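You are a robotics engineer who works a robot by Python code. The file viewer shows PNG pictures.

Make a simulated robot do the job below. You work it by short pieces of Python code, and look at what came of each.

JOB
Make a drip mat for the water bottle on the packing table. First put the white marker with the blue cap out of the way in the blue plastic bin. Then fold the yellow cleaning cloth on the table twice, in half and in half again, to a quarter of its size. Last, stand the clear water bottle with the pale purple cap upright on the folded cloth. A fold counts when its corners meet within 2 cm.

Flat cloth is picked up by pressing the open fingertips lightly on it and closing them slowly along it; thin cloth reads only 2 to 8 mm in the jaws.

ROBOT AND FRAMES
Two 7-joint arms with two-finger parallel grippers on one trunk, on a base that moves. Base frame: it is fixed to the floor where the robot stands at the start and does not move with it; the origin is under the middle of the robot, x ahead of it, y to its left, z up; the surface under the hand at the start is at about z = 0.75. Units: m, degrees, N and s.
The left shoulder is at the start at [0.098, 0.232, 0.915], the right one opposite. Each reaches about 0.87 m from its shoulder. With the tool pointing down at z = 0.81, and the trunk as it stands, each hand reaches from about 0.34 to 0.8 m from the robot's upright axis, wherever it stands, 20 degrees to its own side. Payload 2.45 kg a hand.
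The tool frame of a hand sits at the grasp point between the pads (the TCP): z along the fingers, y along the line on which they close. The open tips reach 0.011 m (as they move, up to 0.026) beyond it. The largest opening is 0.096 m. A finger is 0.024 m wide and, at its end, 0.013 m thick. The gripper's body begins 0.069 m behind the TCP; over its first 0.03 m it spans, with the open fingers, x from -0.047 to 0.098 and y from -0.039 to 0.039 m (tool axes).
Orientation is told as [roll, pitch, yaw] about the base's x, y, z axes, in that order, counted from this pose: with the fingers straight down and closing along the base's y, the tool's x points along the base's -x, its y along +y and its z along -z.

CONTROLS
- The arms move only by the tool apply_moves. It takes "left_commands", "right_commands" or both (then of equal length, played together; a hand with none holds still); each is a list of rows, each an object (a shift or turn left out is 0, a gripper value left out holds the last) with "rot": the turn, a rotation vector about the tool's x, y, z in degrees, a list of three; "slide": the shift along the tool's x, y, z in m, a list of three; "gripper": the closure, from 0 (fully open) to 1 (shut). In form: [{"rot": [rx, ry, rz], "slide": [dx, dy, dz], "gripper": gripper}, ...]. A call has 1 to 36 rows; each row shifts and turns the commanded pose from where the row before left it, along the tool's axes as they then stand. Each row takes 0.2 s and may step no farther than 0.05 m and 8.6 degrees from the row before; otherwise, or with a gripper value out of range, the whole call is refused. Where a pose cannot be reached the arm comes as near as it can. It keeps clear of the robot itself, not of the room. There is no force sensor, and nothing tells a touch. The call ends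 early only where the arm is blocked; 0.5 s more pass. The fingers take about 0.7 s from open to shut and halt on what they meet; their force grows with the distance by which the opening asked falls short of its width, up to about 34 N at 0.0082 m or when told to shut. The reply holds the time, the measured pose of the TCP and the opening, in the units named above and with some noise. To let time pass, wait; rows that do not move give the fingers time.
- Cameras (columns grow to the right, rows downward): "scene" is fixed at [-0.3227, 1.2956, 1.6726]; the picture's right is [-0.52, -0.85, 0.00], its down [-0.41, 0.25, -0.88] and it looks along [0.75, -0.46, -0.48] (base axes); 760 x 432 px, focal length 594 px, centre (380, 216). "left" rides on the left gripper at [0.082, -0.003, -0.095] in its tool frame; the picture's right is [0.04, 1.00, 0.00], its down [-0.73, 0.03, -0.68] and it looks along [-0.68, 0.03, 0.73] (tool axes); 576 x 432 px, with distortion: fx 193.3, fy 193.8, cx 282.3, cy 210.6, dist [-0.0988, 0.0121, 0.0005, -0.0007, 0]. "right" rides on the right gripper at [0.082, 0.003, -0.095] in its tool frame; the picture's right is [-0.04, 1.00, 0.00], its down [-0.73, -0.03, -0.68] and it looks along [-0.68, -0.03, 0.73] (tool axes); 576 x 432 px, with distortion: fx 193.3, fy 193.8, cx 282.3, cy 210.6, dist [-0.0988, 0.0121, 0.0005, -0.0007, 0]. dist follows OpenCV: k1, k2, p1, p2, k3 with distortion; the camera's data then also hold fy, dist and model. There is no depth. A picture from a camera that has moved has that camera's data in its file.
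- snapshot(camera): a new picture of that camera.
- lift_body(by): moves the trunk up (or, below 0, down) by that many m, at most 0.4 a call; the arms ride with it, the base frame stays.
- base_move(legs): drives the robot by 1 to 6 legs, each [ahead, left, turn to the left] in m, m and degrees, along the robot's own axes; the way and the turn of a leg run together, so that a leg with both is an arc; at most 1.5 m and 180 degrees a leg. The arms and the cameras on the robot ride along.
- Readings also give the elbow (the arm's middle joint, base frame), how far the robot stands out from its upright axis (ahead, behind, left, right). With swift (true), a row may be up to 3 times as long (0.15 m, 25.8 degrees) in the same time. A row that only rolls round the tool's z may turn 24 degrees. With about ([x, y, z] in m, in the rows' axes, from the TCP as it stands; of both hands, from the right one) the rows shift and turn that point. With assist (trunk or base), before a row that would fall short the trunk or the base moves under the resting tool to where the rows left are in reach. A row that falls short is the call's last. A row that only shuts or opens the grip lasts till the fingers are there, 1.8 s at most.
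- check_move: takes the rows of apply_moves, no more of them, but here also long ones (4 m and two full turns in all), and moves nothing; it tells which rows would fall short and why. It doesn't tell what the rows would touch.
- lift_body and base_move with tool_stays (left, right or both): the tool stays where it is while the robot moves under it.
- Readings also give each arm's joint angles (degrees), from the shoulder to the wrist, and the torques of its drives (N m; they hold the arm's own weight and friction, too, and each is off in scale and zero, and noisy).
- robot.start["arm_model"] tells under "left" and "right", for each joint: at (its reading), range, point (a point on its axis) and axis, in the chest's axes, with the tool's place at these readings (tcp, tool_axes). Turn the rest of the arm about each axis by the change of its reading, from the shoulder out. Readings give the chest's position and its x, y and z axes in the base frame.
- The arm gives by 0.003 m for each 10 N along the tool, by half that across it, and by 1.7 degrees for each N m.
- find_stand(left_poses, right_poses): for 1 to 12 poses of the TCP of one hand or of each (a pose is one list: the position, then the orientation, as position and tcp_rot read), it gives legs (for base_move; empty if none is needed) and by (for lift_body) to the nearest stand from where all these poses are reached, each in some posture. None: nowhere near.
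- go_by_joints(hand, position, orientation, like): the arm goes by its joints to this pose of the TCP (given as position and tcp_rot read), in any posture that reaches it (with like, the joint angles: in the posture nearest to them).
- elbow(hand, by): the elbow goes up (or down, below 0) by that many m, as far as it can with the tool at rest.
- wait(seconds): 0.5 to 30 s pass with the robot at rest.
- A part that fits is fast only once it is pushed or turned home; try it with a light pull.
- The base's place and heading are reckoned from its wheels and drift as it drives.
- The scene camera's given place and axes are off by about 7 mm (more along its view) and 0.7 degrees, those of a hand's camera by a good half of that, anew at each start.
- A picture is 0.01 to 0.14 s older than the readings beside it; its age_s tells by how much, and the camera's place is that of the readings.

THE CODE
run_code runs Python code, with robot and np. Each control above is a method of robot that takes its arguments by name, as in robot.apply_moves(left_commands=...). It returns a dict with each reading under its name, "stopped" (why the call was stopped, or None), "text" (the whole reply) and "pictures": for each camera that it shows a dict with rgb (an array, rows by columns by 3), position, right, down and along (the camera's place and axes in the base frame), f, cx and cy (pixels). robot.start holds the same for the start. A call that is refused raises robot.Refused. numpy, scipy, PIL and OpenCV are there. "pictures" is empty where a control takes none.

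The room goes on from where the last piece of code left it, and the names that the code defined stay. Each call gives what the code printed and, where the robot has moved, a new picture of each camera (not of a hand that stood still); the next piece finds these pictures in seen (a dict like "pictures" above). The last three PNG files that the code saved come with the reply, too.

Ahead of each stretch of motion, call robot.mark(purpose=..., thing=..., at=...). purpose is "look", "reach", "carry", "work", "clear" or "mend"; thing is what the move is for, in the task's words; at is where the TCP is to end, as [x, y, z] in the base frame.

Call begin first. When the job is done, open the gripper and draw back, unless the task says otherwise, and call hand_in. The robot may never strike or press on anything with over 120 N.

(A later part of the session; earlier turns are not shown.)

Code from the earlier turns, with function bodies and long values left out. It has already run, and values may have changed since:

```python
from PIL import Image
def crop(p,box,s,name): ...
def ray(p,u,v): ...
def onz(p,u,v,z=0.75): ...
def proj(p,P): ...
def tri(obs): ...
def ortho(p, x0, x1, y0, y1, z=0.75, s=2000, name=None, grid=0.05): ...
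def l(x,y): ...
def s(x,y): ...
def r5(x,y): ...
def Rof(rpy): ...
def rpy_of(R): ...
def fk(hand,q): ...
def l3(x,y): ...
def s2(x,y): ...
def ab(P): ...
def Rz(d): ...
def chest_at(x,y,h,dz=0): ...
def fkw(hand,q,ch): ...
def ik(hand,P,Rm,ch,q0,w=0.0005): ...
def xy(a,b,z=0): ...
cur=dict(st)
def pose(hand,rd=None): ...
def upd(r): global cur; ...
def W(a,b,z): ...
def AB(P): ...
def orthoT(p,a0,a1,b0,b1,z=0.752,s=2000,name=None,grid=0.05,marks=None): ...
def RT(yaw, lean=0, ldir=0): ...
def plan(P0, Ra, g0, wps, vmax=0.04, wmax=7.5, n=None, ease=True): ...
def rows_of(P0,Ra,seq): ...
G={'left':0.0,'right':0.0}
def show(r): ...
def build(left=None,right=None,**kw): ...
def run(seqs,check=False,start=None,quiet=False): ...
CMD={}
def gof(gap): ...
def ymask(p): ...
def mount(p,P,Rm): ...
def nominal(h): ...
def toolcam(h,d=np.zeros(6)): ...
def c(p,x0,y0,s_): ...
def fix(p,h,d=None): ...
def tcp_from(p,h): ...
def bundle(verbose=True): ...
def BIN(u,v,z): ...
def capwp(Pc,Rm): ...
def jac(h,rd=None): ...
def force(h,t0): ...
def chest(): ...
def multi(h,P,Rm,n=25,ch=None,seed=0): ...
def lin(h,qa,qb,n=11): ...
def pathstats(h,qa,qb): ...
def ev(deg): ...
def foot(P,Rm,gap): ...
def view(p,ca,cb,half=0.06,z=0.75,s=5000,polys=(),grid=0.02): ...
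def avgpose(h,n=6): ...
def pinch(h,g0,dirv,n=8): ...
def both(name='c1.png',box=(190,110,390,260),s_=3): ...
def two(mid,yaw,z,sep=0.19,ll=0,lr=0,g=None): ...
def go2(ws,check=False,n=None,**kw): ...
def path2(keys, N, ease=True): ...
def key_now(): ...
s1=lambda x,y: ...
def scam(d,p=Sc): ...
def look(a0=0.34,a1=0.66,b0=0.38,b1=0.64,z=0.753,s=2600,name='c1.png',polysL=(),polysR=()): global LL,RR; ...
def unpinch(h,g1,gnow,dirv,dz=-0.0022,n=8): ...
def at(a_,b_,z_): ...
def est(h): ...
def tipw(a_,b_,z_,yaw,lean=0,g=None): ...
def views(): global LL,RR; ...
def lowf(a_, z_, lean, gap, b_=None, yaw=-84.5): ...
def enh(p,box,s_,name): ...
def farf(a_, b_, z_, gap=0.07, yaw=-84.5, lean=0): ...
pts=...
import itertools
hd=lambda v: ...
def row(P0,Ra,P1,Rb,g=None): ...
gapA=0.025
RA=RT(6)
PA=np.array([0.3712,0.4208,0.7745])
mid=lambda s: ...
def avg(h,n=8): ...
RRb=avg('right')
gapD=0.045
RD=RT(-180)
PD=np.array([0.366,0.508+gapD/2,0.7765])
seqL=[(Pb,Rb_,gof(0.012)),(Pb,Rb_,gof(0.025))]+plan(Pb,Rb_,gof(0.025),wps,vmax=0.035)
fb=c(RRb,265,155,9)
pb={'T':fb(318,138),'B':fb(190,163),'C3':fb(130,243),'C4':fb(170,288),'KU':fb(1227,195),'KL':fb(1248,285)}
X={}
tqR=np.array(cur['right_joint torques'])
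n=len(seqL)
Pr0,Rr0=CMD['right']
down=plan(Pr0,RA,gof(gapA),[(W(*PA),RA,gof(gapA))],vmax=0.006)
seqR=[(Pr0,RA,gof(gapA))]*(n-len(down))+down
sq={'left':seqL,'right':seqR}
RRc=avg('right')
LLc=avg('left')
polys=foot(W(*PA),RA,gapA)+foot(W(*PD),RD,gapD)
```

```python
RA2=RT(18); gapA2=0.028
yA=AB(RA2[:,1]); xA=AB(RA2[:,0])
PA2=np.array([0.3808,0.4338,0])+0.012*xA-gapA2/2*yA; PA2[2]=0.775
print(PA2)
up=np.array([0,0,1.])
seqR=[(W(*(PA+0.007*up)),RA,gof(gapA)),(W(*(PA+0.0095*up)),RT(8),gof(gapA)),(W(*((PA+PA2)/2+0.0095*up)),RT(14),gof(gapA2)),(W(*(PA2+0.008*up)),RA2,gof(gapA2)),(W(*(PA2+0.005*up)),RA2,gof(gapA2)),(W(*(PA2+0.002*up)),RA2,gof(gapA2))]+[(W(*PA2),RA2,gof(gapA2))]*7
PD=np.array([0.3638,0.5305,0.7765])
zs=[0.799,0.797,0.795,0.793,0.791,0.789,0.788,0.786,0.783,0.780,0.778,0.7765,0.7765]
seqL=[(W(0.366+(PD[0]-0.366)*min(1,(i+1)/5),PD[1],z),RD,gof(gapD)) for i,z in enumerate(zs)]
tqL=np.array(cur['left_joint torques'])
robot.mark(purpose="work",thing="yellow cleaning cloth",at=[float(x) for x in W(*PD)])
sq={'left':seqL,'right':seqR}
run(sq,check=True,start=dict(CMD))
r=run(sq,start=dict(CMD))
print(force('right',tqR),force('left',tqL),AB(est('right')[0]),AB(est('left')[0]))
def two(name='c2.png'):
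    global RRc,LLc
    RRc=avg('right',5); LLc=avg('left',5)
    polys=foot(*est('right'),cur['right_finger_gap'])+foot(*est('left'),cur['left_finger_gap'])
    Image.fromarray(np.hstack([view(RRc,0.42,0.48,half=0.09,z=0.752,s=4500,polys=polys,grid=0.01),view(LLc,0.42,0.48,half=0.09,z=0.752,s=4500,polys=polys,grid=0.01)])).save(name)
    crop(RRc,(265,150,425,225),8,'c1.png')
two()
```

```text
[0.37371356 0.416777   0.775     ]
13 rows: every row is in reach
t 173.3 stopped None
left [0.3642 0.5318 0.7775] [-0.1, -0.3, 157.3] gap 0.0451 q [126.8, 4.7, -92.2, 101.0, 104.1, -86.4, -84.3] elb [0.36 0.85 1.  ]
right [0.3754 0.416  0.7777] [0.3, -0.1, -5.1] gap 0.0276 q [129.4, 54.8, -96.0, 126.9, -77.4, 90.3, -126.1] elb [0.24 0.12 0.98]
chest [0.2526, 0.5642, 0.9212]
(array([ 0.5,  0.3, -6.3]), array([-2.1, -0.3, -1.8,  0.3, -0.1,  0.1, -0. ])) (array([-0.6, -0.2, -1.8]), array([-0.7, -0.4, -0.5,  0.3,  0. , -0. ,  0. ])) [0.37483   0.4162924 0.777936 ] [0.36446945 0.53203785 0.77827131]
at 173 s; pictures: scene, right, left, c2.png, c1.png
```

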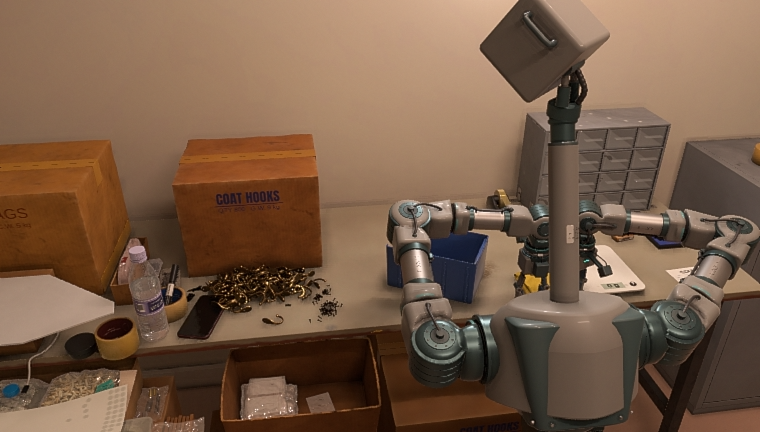

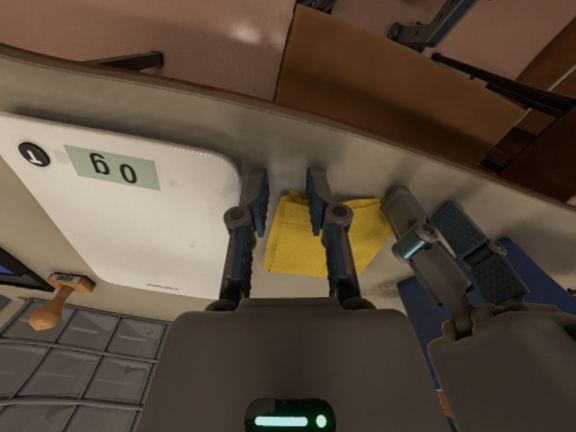

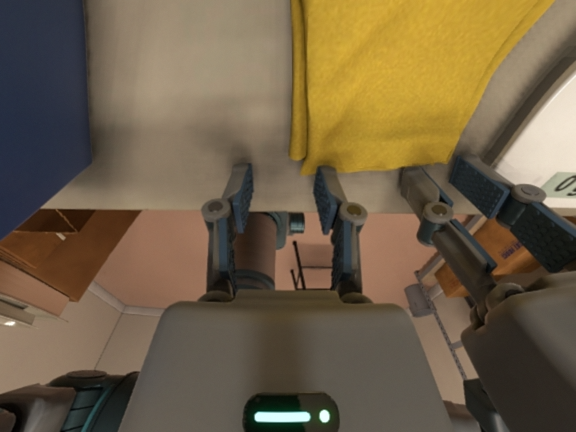

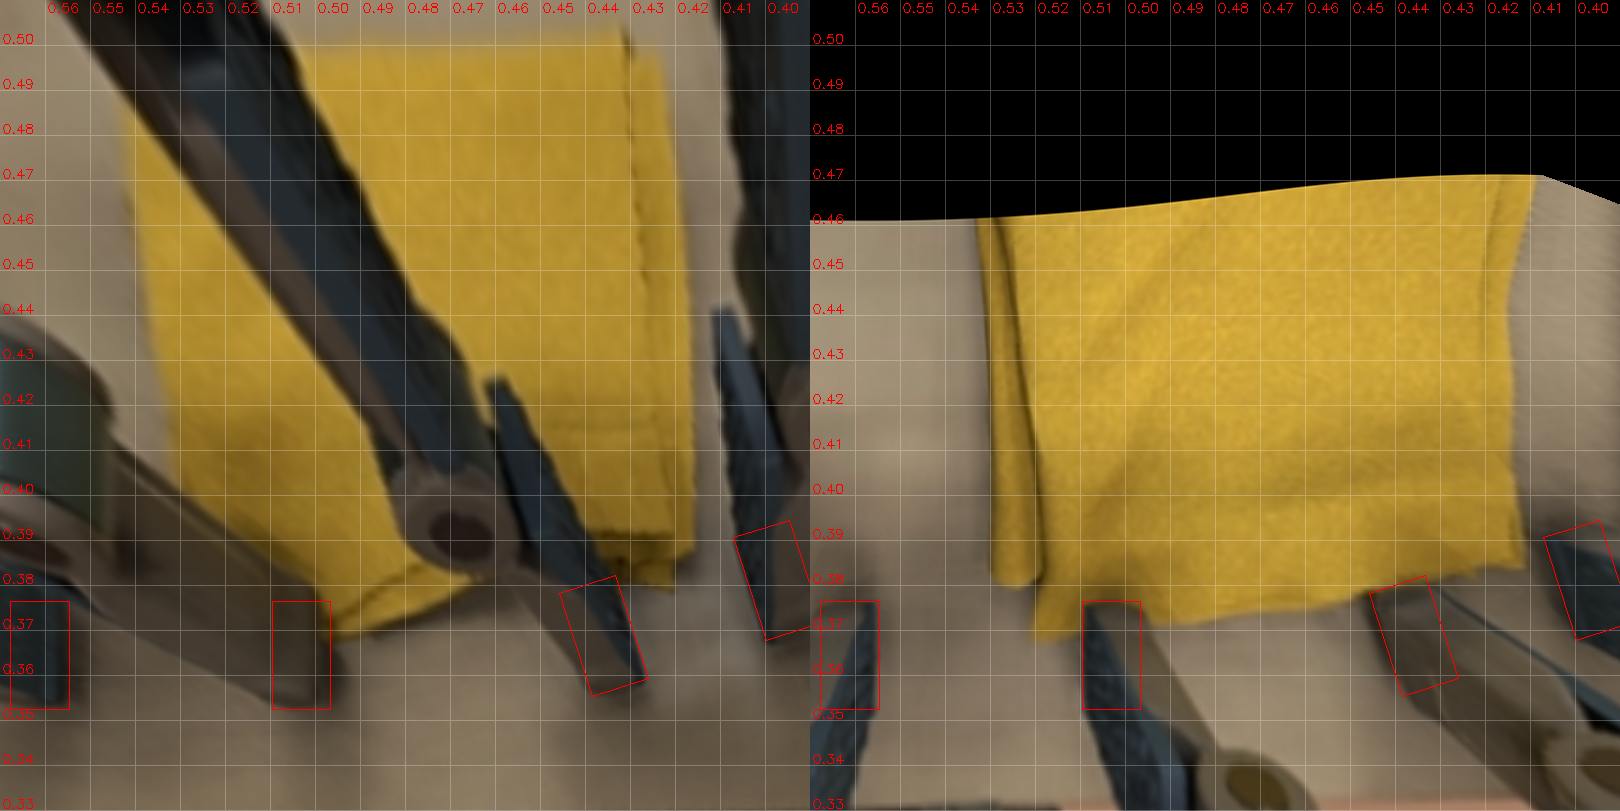

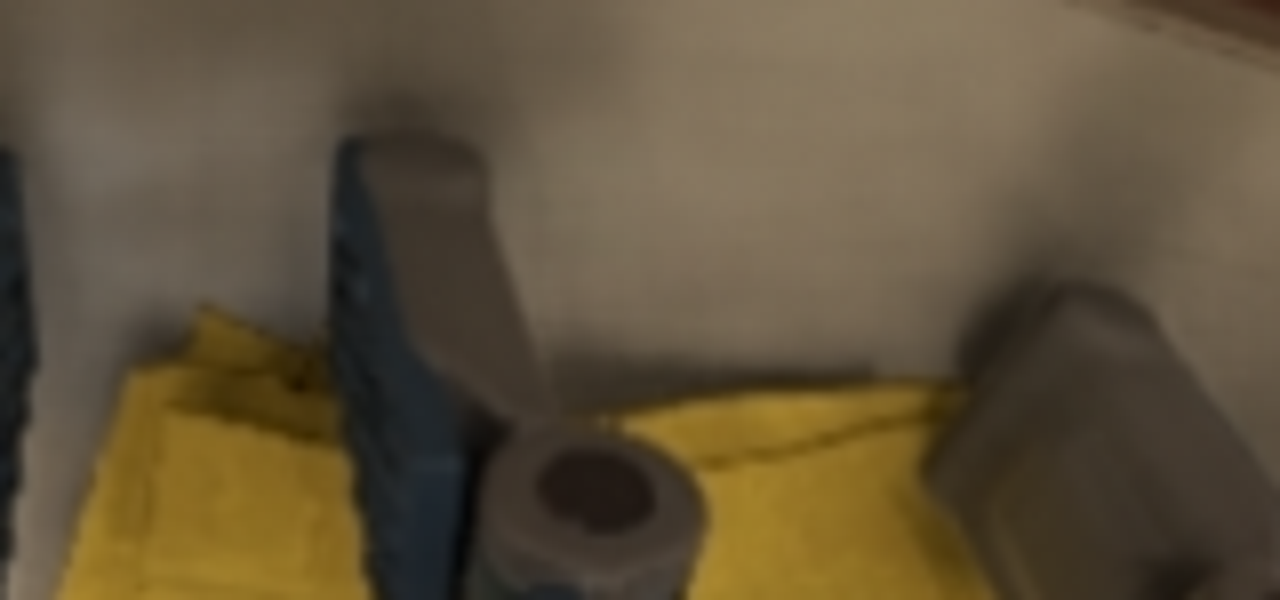

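```python
PD2=PD+np.array([0.001,0.011,-0.001])
seqL=[(W(PD[0],PD[1],0.7755),RD,gof(gapD))]+[(W(*(PD+(PD2-PD)*s_)[:2],0.7755),RD,gof(gapD)) for s_ in (0.1,0.3,0.5,0.7,0.9,1.0)]
robot.mark(purpose="work",thing="yellow cleaning cloth",at=[float(x) for x in W(*PD2)])
sq={'left':seqL}
run(sq,check=True,start=dict(CMD))
r=run(sq,start=dict(CMD))
print(force('right',tqR),force('left',tqL),AB(est('right')[0]),AB(est('left')[0]))
two()
```

```text
7 rows: every row is in reach
t 175.0 stopped None
left [0.3654 0.5428 0.7779] [0.2, -0.1, 157.2] gap 0.0451 q [126.6, 6.5, -92.1, 102.9, 103.7, -86.2, -84.4] elb [0.36 0.86 1.  ]
right [0.3754 0.416  0.7776] [0.3, -0.1, -5.1] gap 0.0276 q [129.4, 54.8, -96.0, 126.9, -77.4, 90.3, -126.1] elb [0.24 0.12 0.98]
chest [0.2524, 0.5643, 0.9213]
(array([ 0.4,  0.5, -5.9]), array([-1.8, -0.5, -1.9,  0.3, -0.1,  0.2,  0. ])) (array([-0.3,  0.4, -4.8]), array([-1.7, -0.5, -1.6,  0.4,  0. , -0.4, -0. ])) [0.3747899  0.41627625 0.77784189] [0.3648995  0.54227752 0.77713217]
at 175 s; pictures: scene, left, c2.png, c1.png
```

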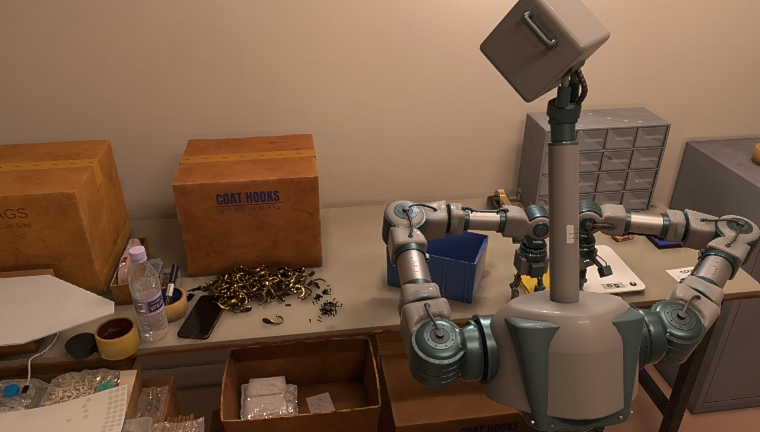

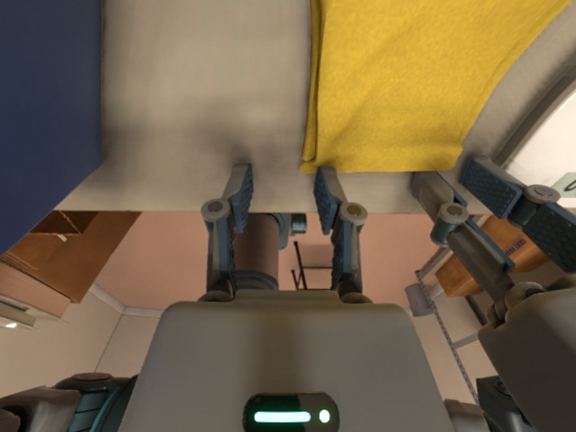

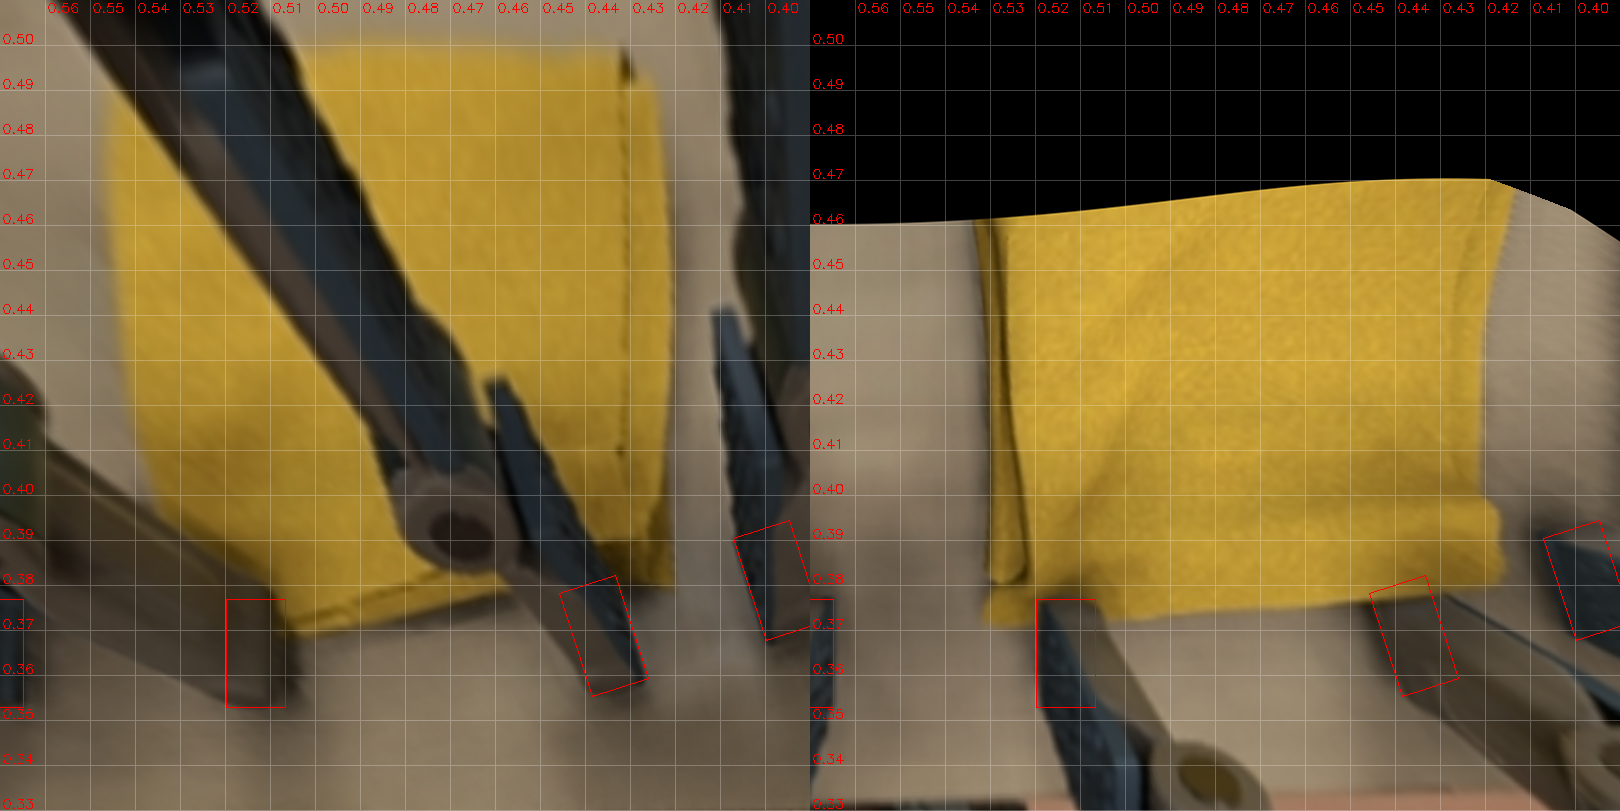

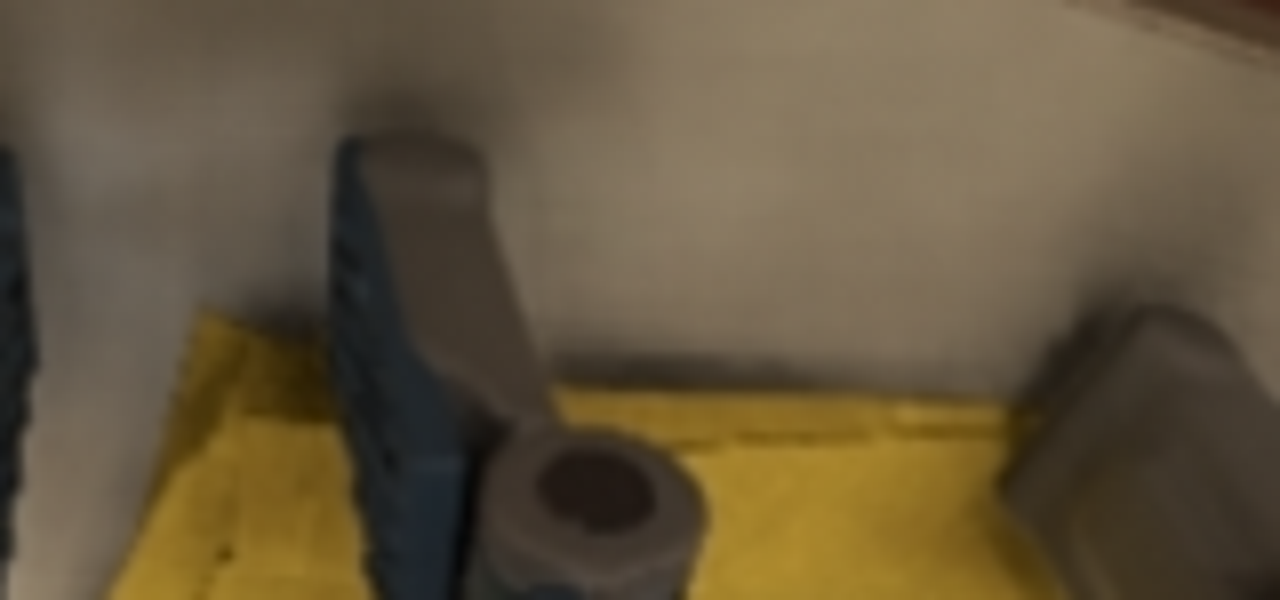

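```python
pl=AB(CMD['left'][0]); pr=AB(CMD['right'][0])
zs=[0.778,0.782,0.788,0.797,0.807,0.817,0.825,0.83]
seqL=[(W(pl[0]+[0,0,0,0,0.002,0.006,0.01,0.012][i],pl[1]+[0,0,0,0,0.003,0.009,0.016,0.02][i],z+[0,0,0,0,0.002,0.005,0.008,0.01][i]),RD,gof(gapD)) for i,z in enumerate(zs)]
seqR=[(W(pr[0]+[0,-0.002,-0.004,-0.004,-0.003,-0.001,0.002,0.004][i],pr[1]+[0,0,0,0,0,0.001,0.002,0.003][i],z),RA2,gof([0.028,0.028,0.028,0.032,0.04,0.05,0.06,0.06][i])) for i,z in enumerate(zs)]
robot.mark(purpose="clear",thing="yellow cleaning cloth",at=[float(x) for x in seqL[-1][0]])
sq={'left':seqL,'right':seqR}
run(sq,check=True,start=dict(CMD))
r=run(sq,start=dict(CMD))
RRc=avg('right'); LLc=avg('left')
Image.fromarray(np.hstack([view(RRc,0.43,0.48,half=0.09,z=0.754,s=4500,grid=0.01),view(LLc,0.43,0.48,half=0.09,z=0.754,s=4500,grid=0.01)])).save('c2.png')
crop(RRc,(255,130,415,250),8,'c1.png')
crop(LLc,(280,60,440,180),8,'c3.png')
```

```text
8 rows: every row is in reach
t 177.7 stopped None
left [0.3778 0.563  0.8414] [-0.3, -0.2, 157.4] gap 0.0451 q [131.7, 9.7, -87.3, 100.4, 109.7, -92.3, -88.4] elb [0.35 0.88 1.03]
right [0.3781 0.4213 0.8315] [0.1, 0.2, -4.7] gap 0.0599 q [135.2, 52.5, -93.0, 123.0, -70.1, 95.2, -127.0] elb [0.25 0.14 1.  ]
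chest [0.2533, 0.5648, 0.9188]
at 178 s; pictures: scene, right, left, c2.png, c1.png, c3.png
```

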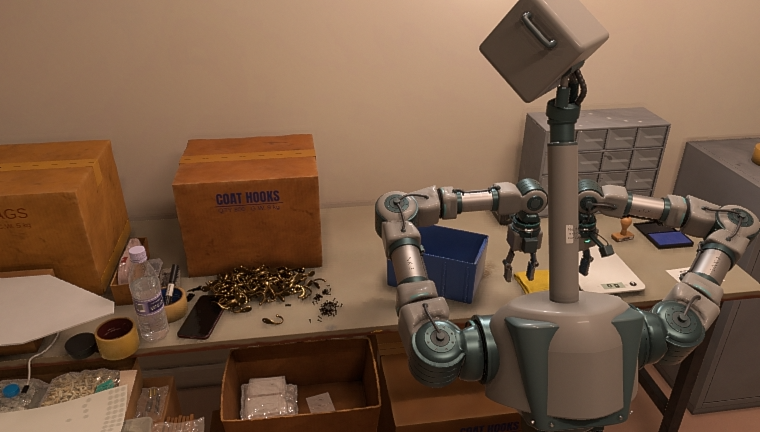

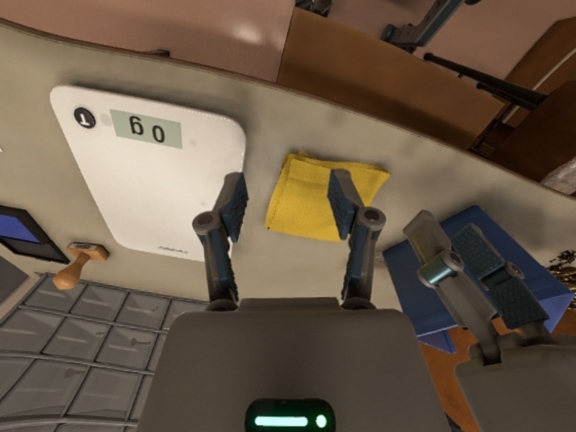

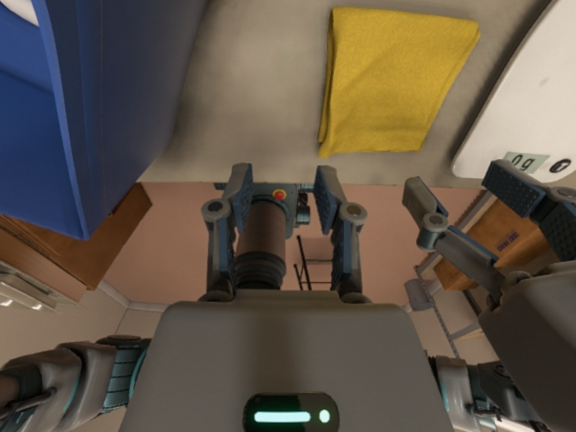

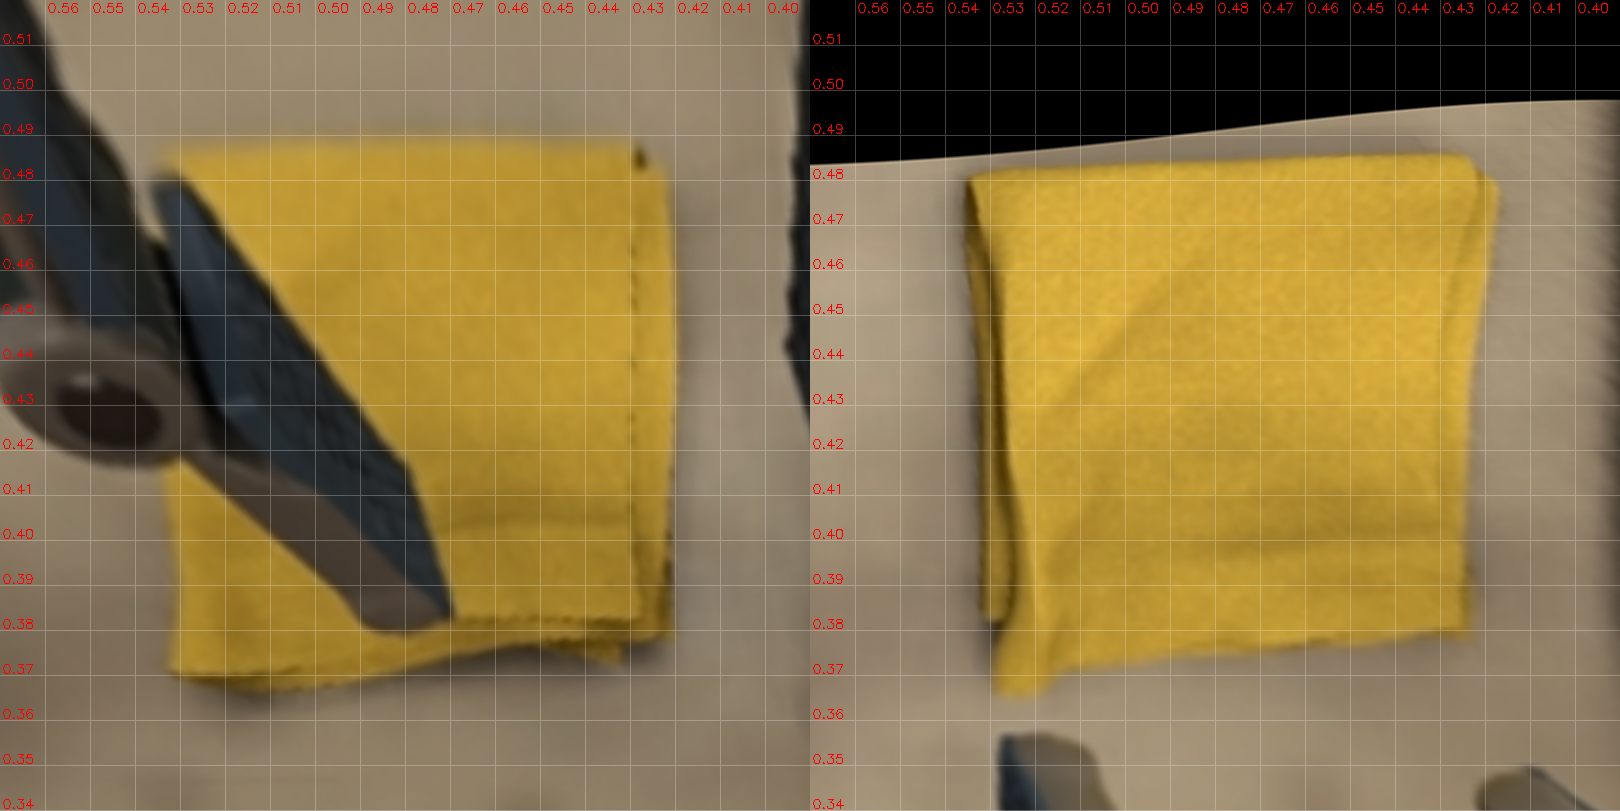

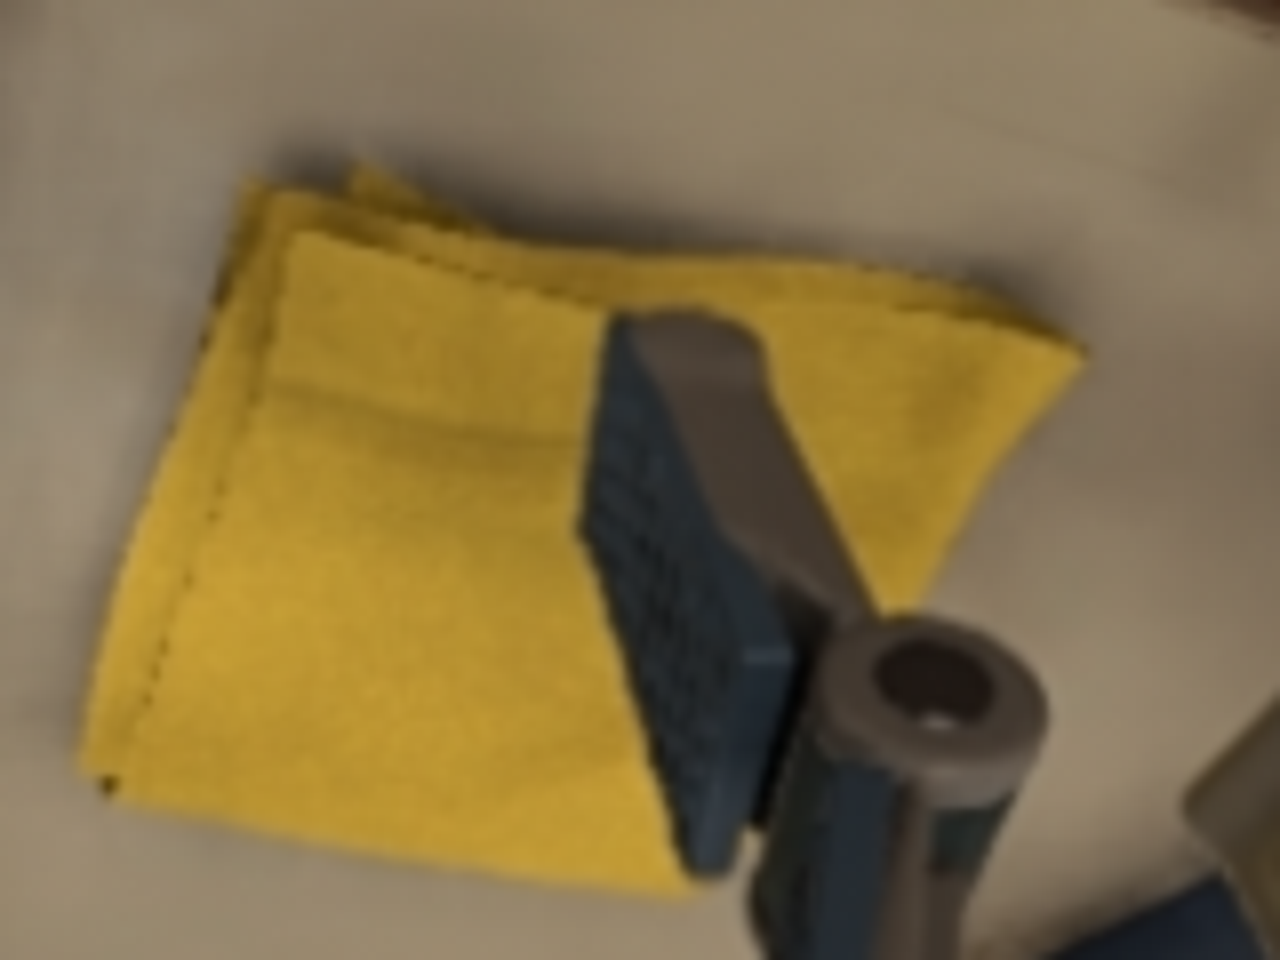

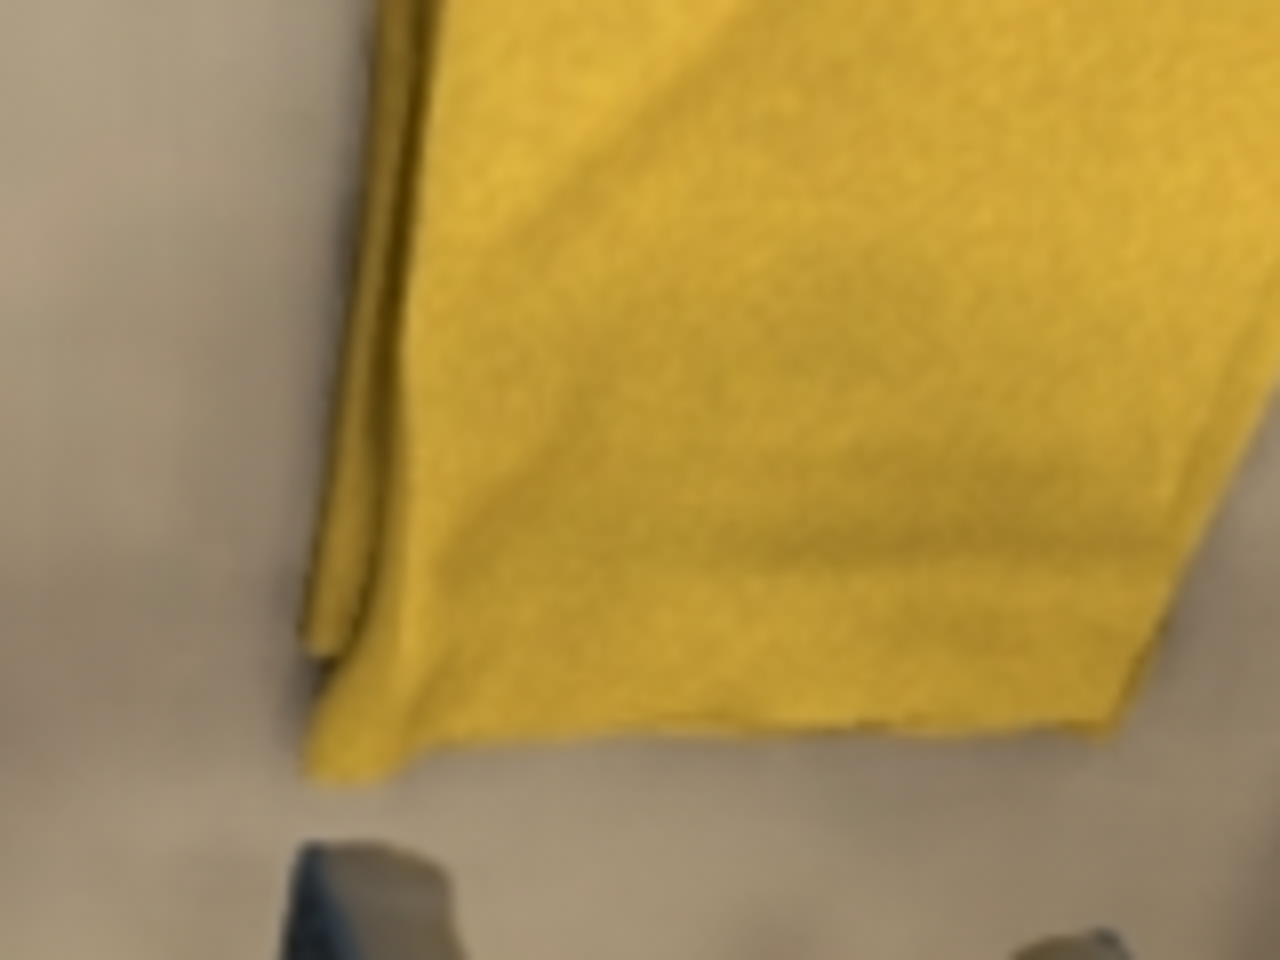

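```python
SC=avg('scene',10)
crop(SC,(60,225,240,375),7,'c1.png')
crop(robot.start['pictures']['left'],(0,0,576,432),2,'c2.png')
print(AB(SC['position']))
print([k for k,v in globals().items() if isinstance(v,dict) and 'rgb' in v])
```

```text
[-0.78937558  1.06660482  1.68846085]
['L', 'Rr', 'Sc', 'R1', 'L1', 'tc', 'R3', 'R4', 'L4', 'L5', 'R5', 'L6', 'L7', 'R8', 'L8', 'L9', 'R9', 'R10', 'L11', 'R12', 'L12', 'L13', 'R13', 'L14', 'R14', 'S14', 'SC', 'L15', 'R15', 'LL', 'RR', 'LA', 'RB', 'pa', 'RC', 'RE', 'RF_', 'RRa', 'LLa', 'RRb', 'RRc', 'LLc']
at 178 s; pictures: c1.png, c2.png
```

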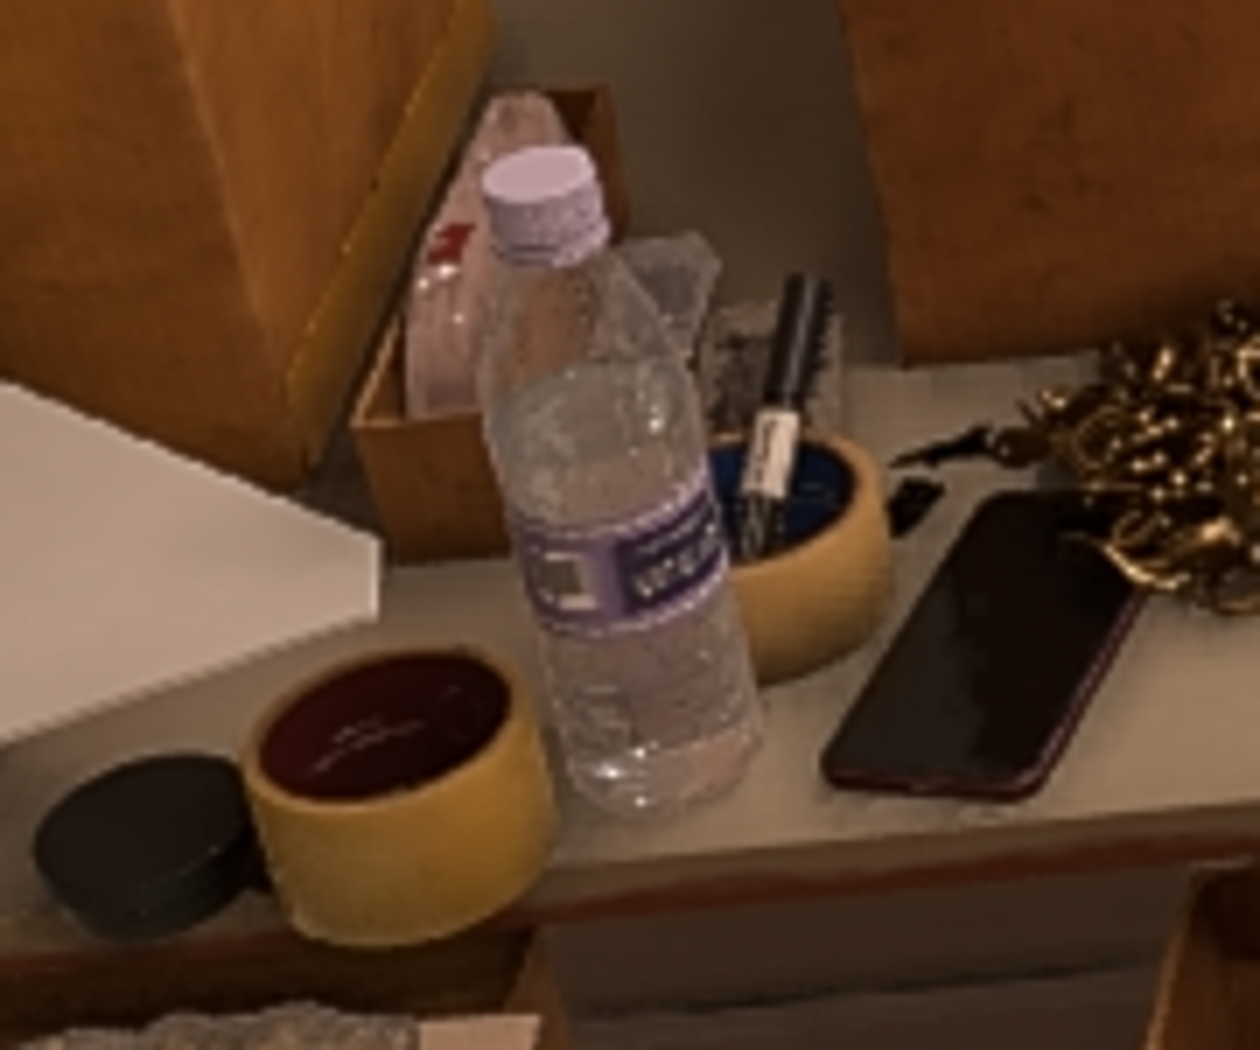

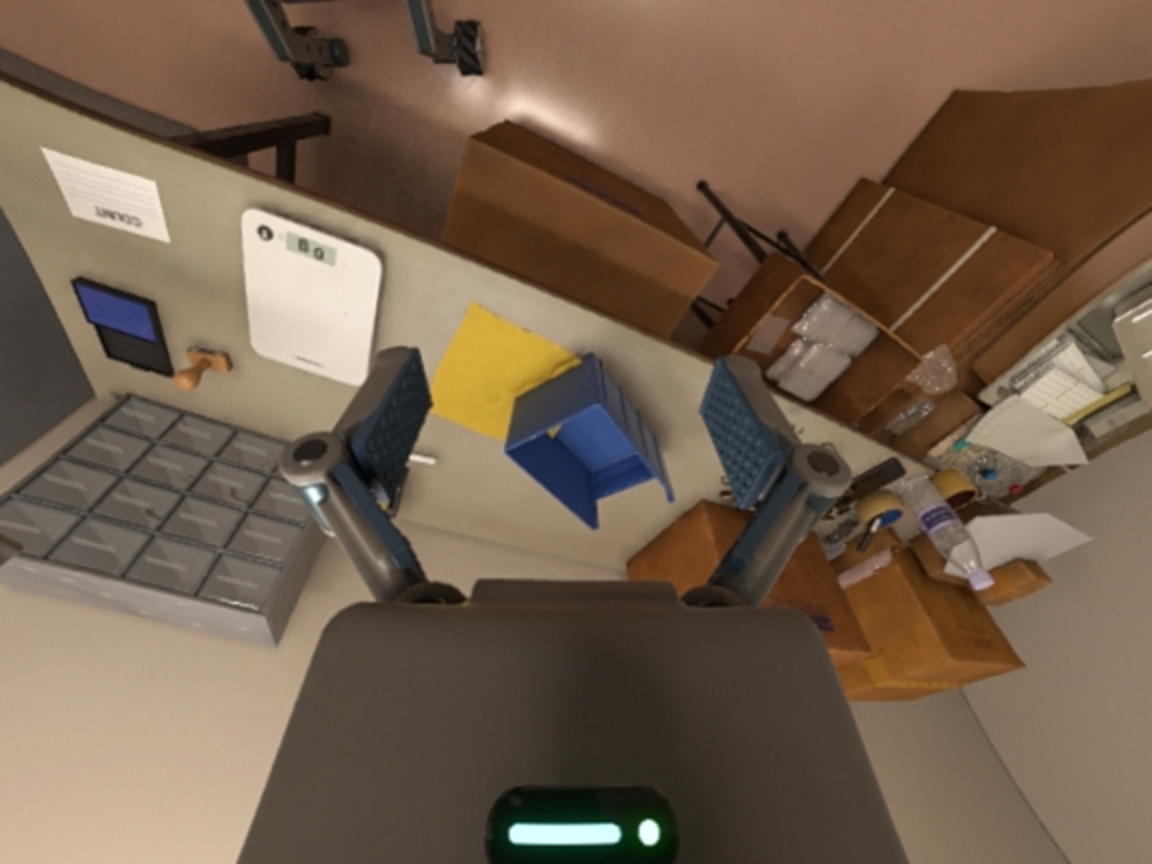

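```python
fs=c(SC,60,225,7)
base=AB(onz(*fs(665,750),z=0.752)); print('base',base)
def ontovert(o,ab):
    oo,dd=ray(*o); oo=AB(oo); dd=AB(dd); t=((np.array(ab)-oo[:2])@dd[:2])/(dd[:2]@dd[:2]); return oo+t*dd
for nm,p_ in dict(cap=(538,173),capbot=(552,232),water=(598,420),labtop=(612,480),labbot=(630,570)).items(): print(nm,ontovert(fs(*p_),base[:2]).round(3))
l,r_=ontovert(fs(513,535),base[:2]),ontovert(fs(722,500),base[:2]); print('dia',np.linalg.norm((l-r_)[:2]))
print('roll L top',AB(onz(*fs(385,725),z=0.81)),'bot',AB(onz(*fs(415,850),z=0.75)))
print('roll R top',AB(onz(*fs(770,500),z=0.80)),'bot',AB(onz(*fs(790,605),z=0.75)))
print('phone',[AB(onz(*fs(*p_),z=0.758)).round(3) for p_ in [(825,770),(1030,790),(1000,495)]])
print('edge',AB(onz(*fs(700,850),z=0.749)),AB(onz(*fs(1200,805),z=0.749)))
L0=fix(robot.start['pictures']['left'],'left'); f0=c(L0,0,0,2)
print('cap tri',tri([fs(538,173),f0(985,585)]),AB(tri([fs(538,173),f0(985,585)])[0]))
print('marker top tri',AB(tri([fs(810,285),f0(860,548)])[0]))
print('paper',AB(tri([fs(378,545),f0(950,545)])[0]),AB(tri([fs(375,615),f0(945,570)])[0]))
# scene camera check on the cloth corner and both fingertips
print(AB(onz(SC,514.7,274.5,z=0.757)))
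```

```text
base [0.36940745 1.46015415 0.752     ]
cap [0.371 1.456 0.984]
capbot [0.371 1.456 0.962]
water [0.371 1.456 0.889]
labtop [0.371 1.456 0.865]
labbot [0.37  1.458 0.828]
dia 0.0643699328008326
roll L top [0.32246508 1.52788396 0.81      ] bot [0.33121405 1.53337557 0.75      ]
roll R top [0.44250395 1.42955302 0.8       ] bot [0.44711631 1.43202863 0.75      ]
phone [array([0.344, 1.402, 0.758]), array([0.325, 1.332, 0.758]), array([0.492, 1.363, 0.758])]
edge [0.31965191 1.43999544 0.749     ] [0.31989915 1.27736249 0.749     ]
cap tri (array([0.90235607, 1.19959537, 0.98282231]), [0.0029, 0.0029]) [0.36775592 1.4553457  0.98282231]
marker top tri [0.5303851  1.42484079 0.82429738]
paper [0.39203153 1.54152593 0.84890503] [0.40955181 1.54841565 0.85479962]
[0.47366297 0.53506482 0.757     ]
at 178 s; pictures: none, as the robot has not moved
```

```python
def RS(psi,th): return RT(psi-180,90-th,psi)
print(AB(RS(50,18)[:,0]),AB(RS(50,18)[:,2]))
BC=np.array([0.365,1.456]); ZG=0.868; TH=18; PS=50
def back(ab,z,psi,th,s): return W(ab[0],ab[1],z)-RS(psi,th)[:,2]*s
Pl,Rl=pose('left')
wpsA=[(W(0.385,0.58,0.93),RS(0,80),gof(0.05)),(W(0.41,0.72,1.0),RS(5,62),gof(0.06)),(W(0.40,0.95,0.99),RS(22,42),gof(0.08)),(W(0.31,1.2,0.94),RS(42,24),0.0),(back(BC,ZG,PS,TH,0.13),RS(PS,TH),0.0)]
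seqA=plan(Pl,Rl,G['left'],wpsA,vmax=0.045)
CC=np.array([0.431,0.479]); PE=-35
wpsB=[(W(*BC,ZG),RS(PS,TH),0.0)]
wpsC=[(W(*BC,ZG+0.04),RS(PS,TH),1),(W(0.40,1.33,0.99),RS(44,TH),1),(W(0.50,1.05,1.02),RS(20,TH),1),(W(0.52,0.8,1.025),RS(-5,TH),1),(W(0.46,0.54,1.015),RS(-30,TH),1),(W(*CC,0.95),RS(PE,TH),1),(W(*CC,0.874),RS(PE,TH),1)]
seqB=plan(*seqA[-1],wpsB); seqC=plan(*seqB[-1],wpsC)
def trace(h,seq,q=None,every=2):
    q=np.array(cur[h+'_joint angles']) if q is None else q
    for i,s_ in enumerate(seq):
        q,e,er=ik(h,s_[0],s_[1],chest(),q)
        if i%every==0 or i==len(seq)-1:
            o=fkw(h,q,chest())[2]; print(i,AB(s_[0]).round(2),q.round(0),'elb',AB(o[3]).round(2),'wr',AB(o[5]).round(2),round(e,3),round(er,1))
    return q
q=trace('left',seqA); q=trace('left',seqB,q); q=trace('left',seqC,q)
print(len(seqA),len(seqB),len(seqC))
run({'left':seqA+seqB},check=True)
```

```text
[0.1986323  0.23672075 0.95105652] [ 0.61132734  0.72855156 -0.30901699]
0 [0.38 0.56 0.86] [134.  10. -86.  99. 110. -94. -89.] elb [0.35 0.88 1.04] wr [0.37 0.56 1.07] 0.0 0.0
2 [0.39 0.58 0.94] [141.  13. -83. 100. 109. -98. -90.] elb [0.33 0.9  1.08] wr [0.35 0.58 1.14] 0.0 0.0
4 [0.4  0.65 0.98] [ 146.   23.  -81.  106.  106. -101.  -92.] elb [0.3  0.96 1.1 ] wr [0.33 0.65 1.18] 0.0 0.0
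6 [0.41 0.74 1.  ] [ 149.   37.  -81.  116.  100. -102.  -94.] elb [0.26 1.03 1.09] wr [0.31 0.73 1.18] 0.0 0.0
8 [0.41 0.83 1.  ] [ 150.   50.  -82.  125.   93. -104.  -95.] elb [0.22 1.09 1.07] wr [0.29 0.8  1.16] 0.0 0.0
10 [0.4  0.91 0.99] [ 150.   64.  -84.  132.   84. -105. -100.] elb [0.17 1.15 1.03] wr [0.27 0.86 1.14] 0.0 0.0
12 [0.39 1.   0.98] [ 150.   78.  -85.  136.   74. -105. -107.] elb [0.11 1.18 0.98] wr [0.25 0.93 1.11] 0.0 0.0
14 [0.36 1.08 0.97] [ 150.   93.  -85.  140.   64. -102. -115.] elb [0.03 1.19 0.92] wr [0.21 0.98 1.08] 0.0 0.0
16 [0.32 1.15 0.95] [ 148.  109.  -86.  141.   54.  -95. -124.] elb [-0.04  1.18  0.87] wr [0.18 1.04 1.04] 0.0 0.0
18 [0.3  1.24 0.93] [ 147.  120.  -90.  136.   45.  -82. -131.] elb [-0.09  1.16  0.83] wr [0.17 1.1  1.01] 0.0 0.0
20 [0.29 1.32 0.92] [ 147.  124.  -93.  125.   40.  -70. -137.] elb [-0.11  1.15  0.82] wr [0.16 1.17 0.99] 0.0 0.0
22 [0.29 1.36 0.91] [ 147.  125.  -95.  119.   37.  -64. -139.] elb [-0.11  1.15  0.81] wr [0.16 1.21 0.97] 0.0 0.0
0 [0.29 1.37 0.9 ] [ 147.  124.  -97.  116.   37.  -62. -138.] elb [-0.1   1.15  0.82] wr [0.17 1.22 0.97] 0.0 0.0
2 [0.33 1.41 0.89] [ 148.  118. -102.  105.   35.  -55. -137.] elb [-0.08  1.17  0.83] wr [0.2  1.26 0.95] 0.0 0.0
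4 [0.36 1.45 0.87] [ 149.  112. -108.   94.   34.  -47. -136.] elb [-0.05  1.18  0.85] wr [0.23 1.3  0.93] 0.0 0.0
5 [0.37 1.46 0.87] [ 149.  111. -109.   92.   34.  -46. -136.] elb [-0.04  1.18  0.85] wr [0.24 1.31 0.93] 0.0 0.0
0 [0.37 1.46 0.89] [ 149.  110. -106.   92.   36.  -48. -138.] elb [-0.04  1.18  0.86] wr [0.24 1.31 0.95] 0.0 0.0
2 [0.37 1.43 0.94] [ 150.  107.  -99.   94.   41.  -55. -144.] elb [-0.03  1.19  0.87] wr [0.24 1.29 1.01] 0.0 0.0
4 [0.39 1.36 0.98] [ 151.  105.  -97.  105.   41.  -67. -139.] elb [-0.01  1.19  0.88] wr [0.25 1.22 1.05] 0.0 0.0
6 [0.42 1.28 1.  ] [ 152.  101.  -96.  113.   43.  -72. -135.] elb [0.   1.19 0.89] wr [0.27 1.16 1.06] 0.0 0.0
8 [0.45 1.21 1.01] [ 152.   96.  -97.  118.   45.  -74. -129.] elb [0.03 1.19 0.91] wr [0.28 1.1  1.07] 0.0 0.0
10 [0.48 1.14 1.02] [ 151.   89.  -98.  121.   46.  -76. -123.] elb [0.06 1.19 0.93] wr [0.3  1.05 1.08] 0.0 0.0
12 [0.5  1.06 1.02] [ 150.   82.  -98.  124.   48.  -77. -117.] elb [0.09 1.18 0.96] wr [0.31 0.99 1.08] 0.0 0.0
14 [0.51 0.99 1.02] [ 150.   75.  -97.  127.   50.  -76. -113.] elb [0.12 1.17 0.98] wr [0.32 0.94 1.09] 0.0 0.0
16 [0.52 0.91 1.02] [ 149.   67.  -96.  129.   51.  -75. -108.] elb [0.16 1.15 1.01] wr [0.32 0.89 1.09] 0.0 0.0
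18 [0.52 0.83 1.02] [ 147.   58.  -95.  128.   52.  -73. -104.] elb [0.2  1.12 1.03] wr [0.32 0.84 1.09] 0.0 0.0
20 [0.52 0.75 1.02] [ 146.   49.  -94.  127.   51.  -72. -101.] elb [0.24 1.09 1.05] wr [0.32 0.78 1.09] 0.0 0.0
22 [0.5  0.67 1.02] [146.  39. -92. 126.  51. -71. -97.] elb [0.27 1.04 1.07] wr [0.31 0.73 1.09] 0.0 0.0
24 [0.48 0.59 1.02] [145.  30. -90. 124.  50. -70. -94.] elb [0.29 0.99 1.08] wr [0.3  0.67 1.08] 0.0 0.0
26 [0.46 0.53 1.01] [144.  22. -89. 122.  49. -68. -92.] elb [0.31 0.95 1.09] wr [0.29 0.63 1.08] 0.0 0.0
28 [0.43 0.48 0.95] [138.  14. -92. 123.  39. -70. -85.] elb [0.34 0.9  1.06] wr [0.27 0.59 1.02] 0.0 0.0
30 [0.43 0.48 0.89] [132.  12. -98. 126.  28. -72. -80.] elb [0.35 0.89 1.02] wr [0.27 0.59 0.95] 0.0 0.0
31 [0.43 0.48 0.87] [ 130.   12. -100.  126.   26.  -73.  -79.] elb [0.36 0.89 1.02] wr [0.27 0.59 0.94] 0.0 0.0
23 6 32
29 rows: every row is in reach
at 178 s; pictures: scene
```

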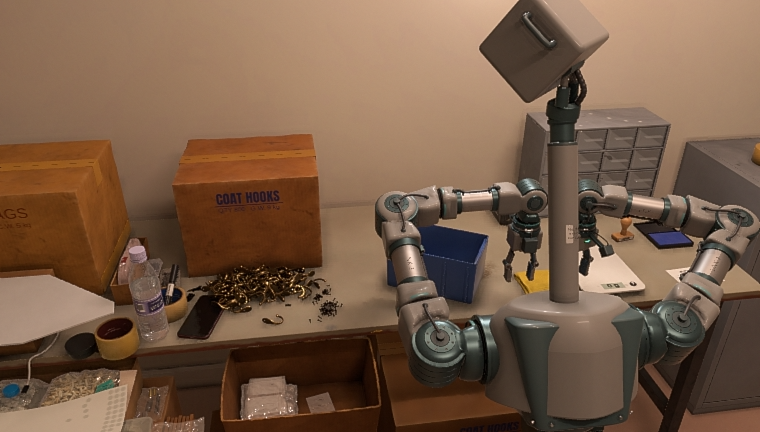

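```python
PS=55
wpsA=[(W(0.39,0.585,0.93),RS(0,80),gof(0.05)),(W(0.43,0.73,0.995),RS(5,62),gof(0.06)),(W(0.43,0.95,0.985),RS(24,42),gof(0.08)),(W(0.34,1.2,0.94),RS(46,24),0.0),(back(BC,ZG,PS,TH,0.115),RS(PS,TH),0.0)]
Pl,Rl=pose('left')
seqA=plan(Pl,Rl,G['left'],wpsA,vmax=0.045)
sR=plan(*pose('right'),G['right'],[(W(0.365,0.37,0.885),RT(22),gof(0.08)),(W(0.35,0.27,0.92),RT(28),0.0)],vmax=0.03)
sR=sR+[sR[-1]]*(len(seqA)-len(sR))
sq={'left':seqA,'right':sR}
run(sq,check=True)
qq=trace('right',sR[:10],every=3)
```

```text
23 rows: every row is in reach
0 [0.38 0.41 0.84] [ 136.   53.  -93.  122.  -69.   96. -129.] elb [0.24 0.13 1.  ] wr [0.38 0.41 1.05] 0.0 0.0
3 [0.36 0.36 0.89] [ 140.   60.  -89.  120.  -65.  104. -139.] elb [0.21 0.1  1.01] wr [0.36 0.36 1.09] 0.0 0.0
6 [0.35 0.3  0.92] [ 143.   68.  -87.  117.  -64.  112. -152.] elb [0.16 0.08 0.99] wr [0.35 0.3  1.12] 0.0 0.0
9 [0.35 0.27 0.92] [ 143.   71.  -87.  116.  -65.  114. -158.] elb [0.15 0.07 0.98] wr [0.35 0.27 1.13] 0.0 0.0
at 178 s; pictures: scene
```

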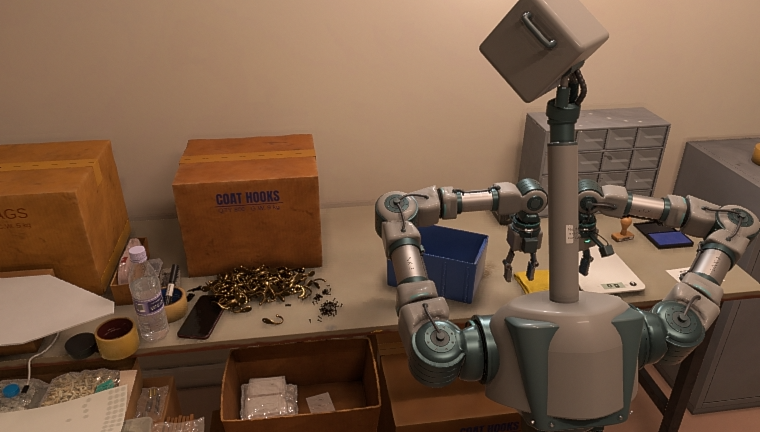

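```python
sR=plan(*pose('right'),G['right'],[(W(0.368,0.37,0.88),RT(19,5,60),gof(0.08)),(W(0.36,0.28,0.905),RT(20,14,60),0.0)],vmax=0.03)
sR=sR+[sR[-1]]*(len(seqA)-len(sR))
sq={'left':seqA,'right':sR}
run(sq,check=True)
robot.mark(purpose="reach",thing="clear water bottle with the pale purple cap",at=[float(x) for x in seqA[-1][0]])
r=run(sq)
LLd=avg('left',5)
crop(LLd,(0,0,576,432),2,'c1.png')
```

```text
23 rows: every row is in reach
t 183.5 stopped None
left [0.3018 1.3662 0.9018] [0.2, 71.7, -147.8] gap 0.0936 q [144.7, 121.2, -97.3, 118.7, 30.7, -67.3, -129.7] elb [-0.1   1.16  0.83]
right [0.3589 0.2795 0.9053] [8.7, -10.7, -3.9] gap 0.0952 q [139.6, 79.1, -84.6, 118.9, -65.0, 101.7, -153.8] elb [0.11 0.06 0.96]
chest [0.2522, 0.568, 0.9227]
at 183 s; pictures: scene, right, left, c1.png
```

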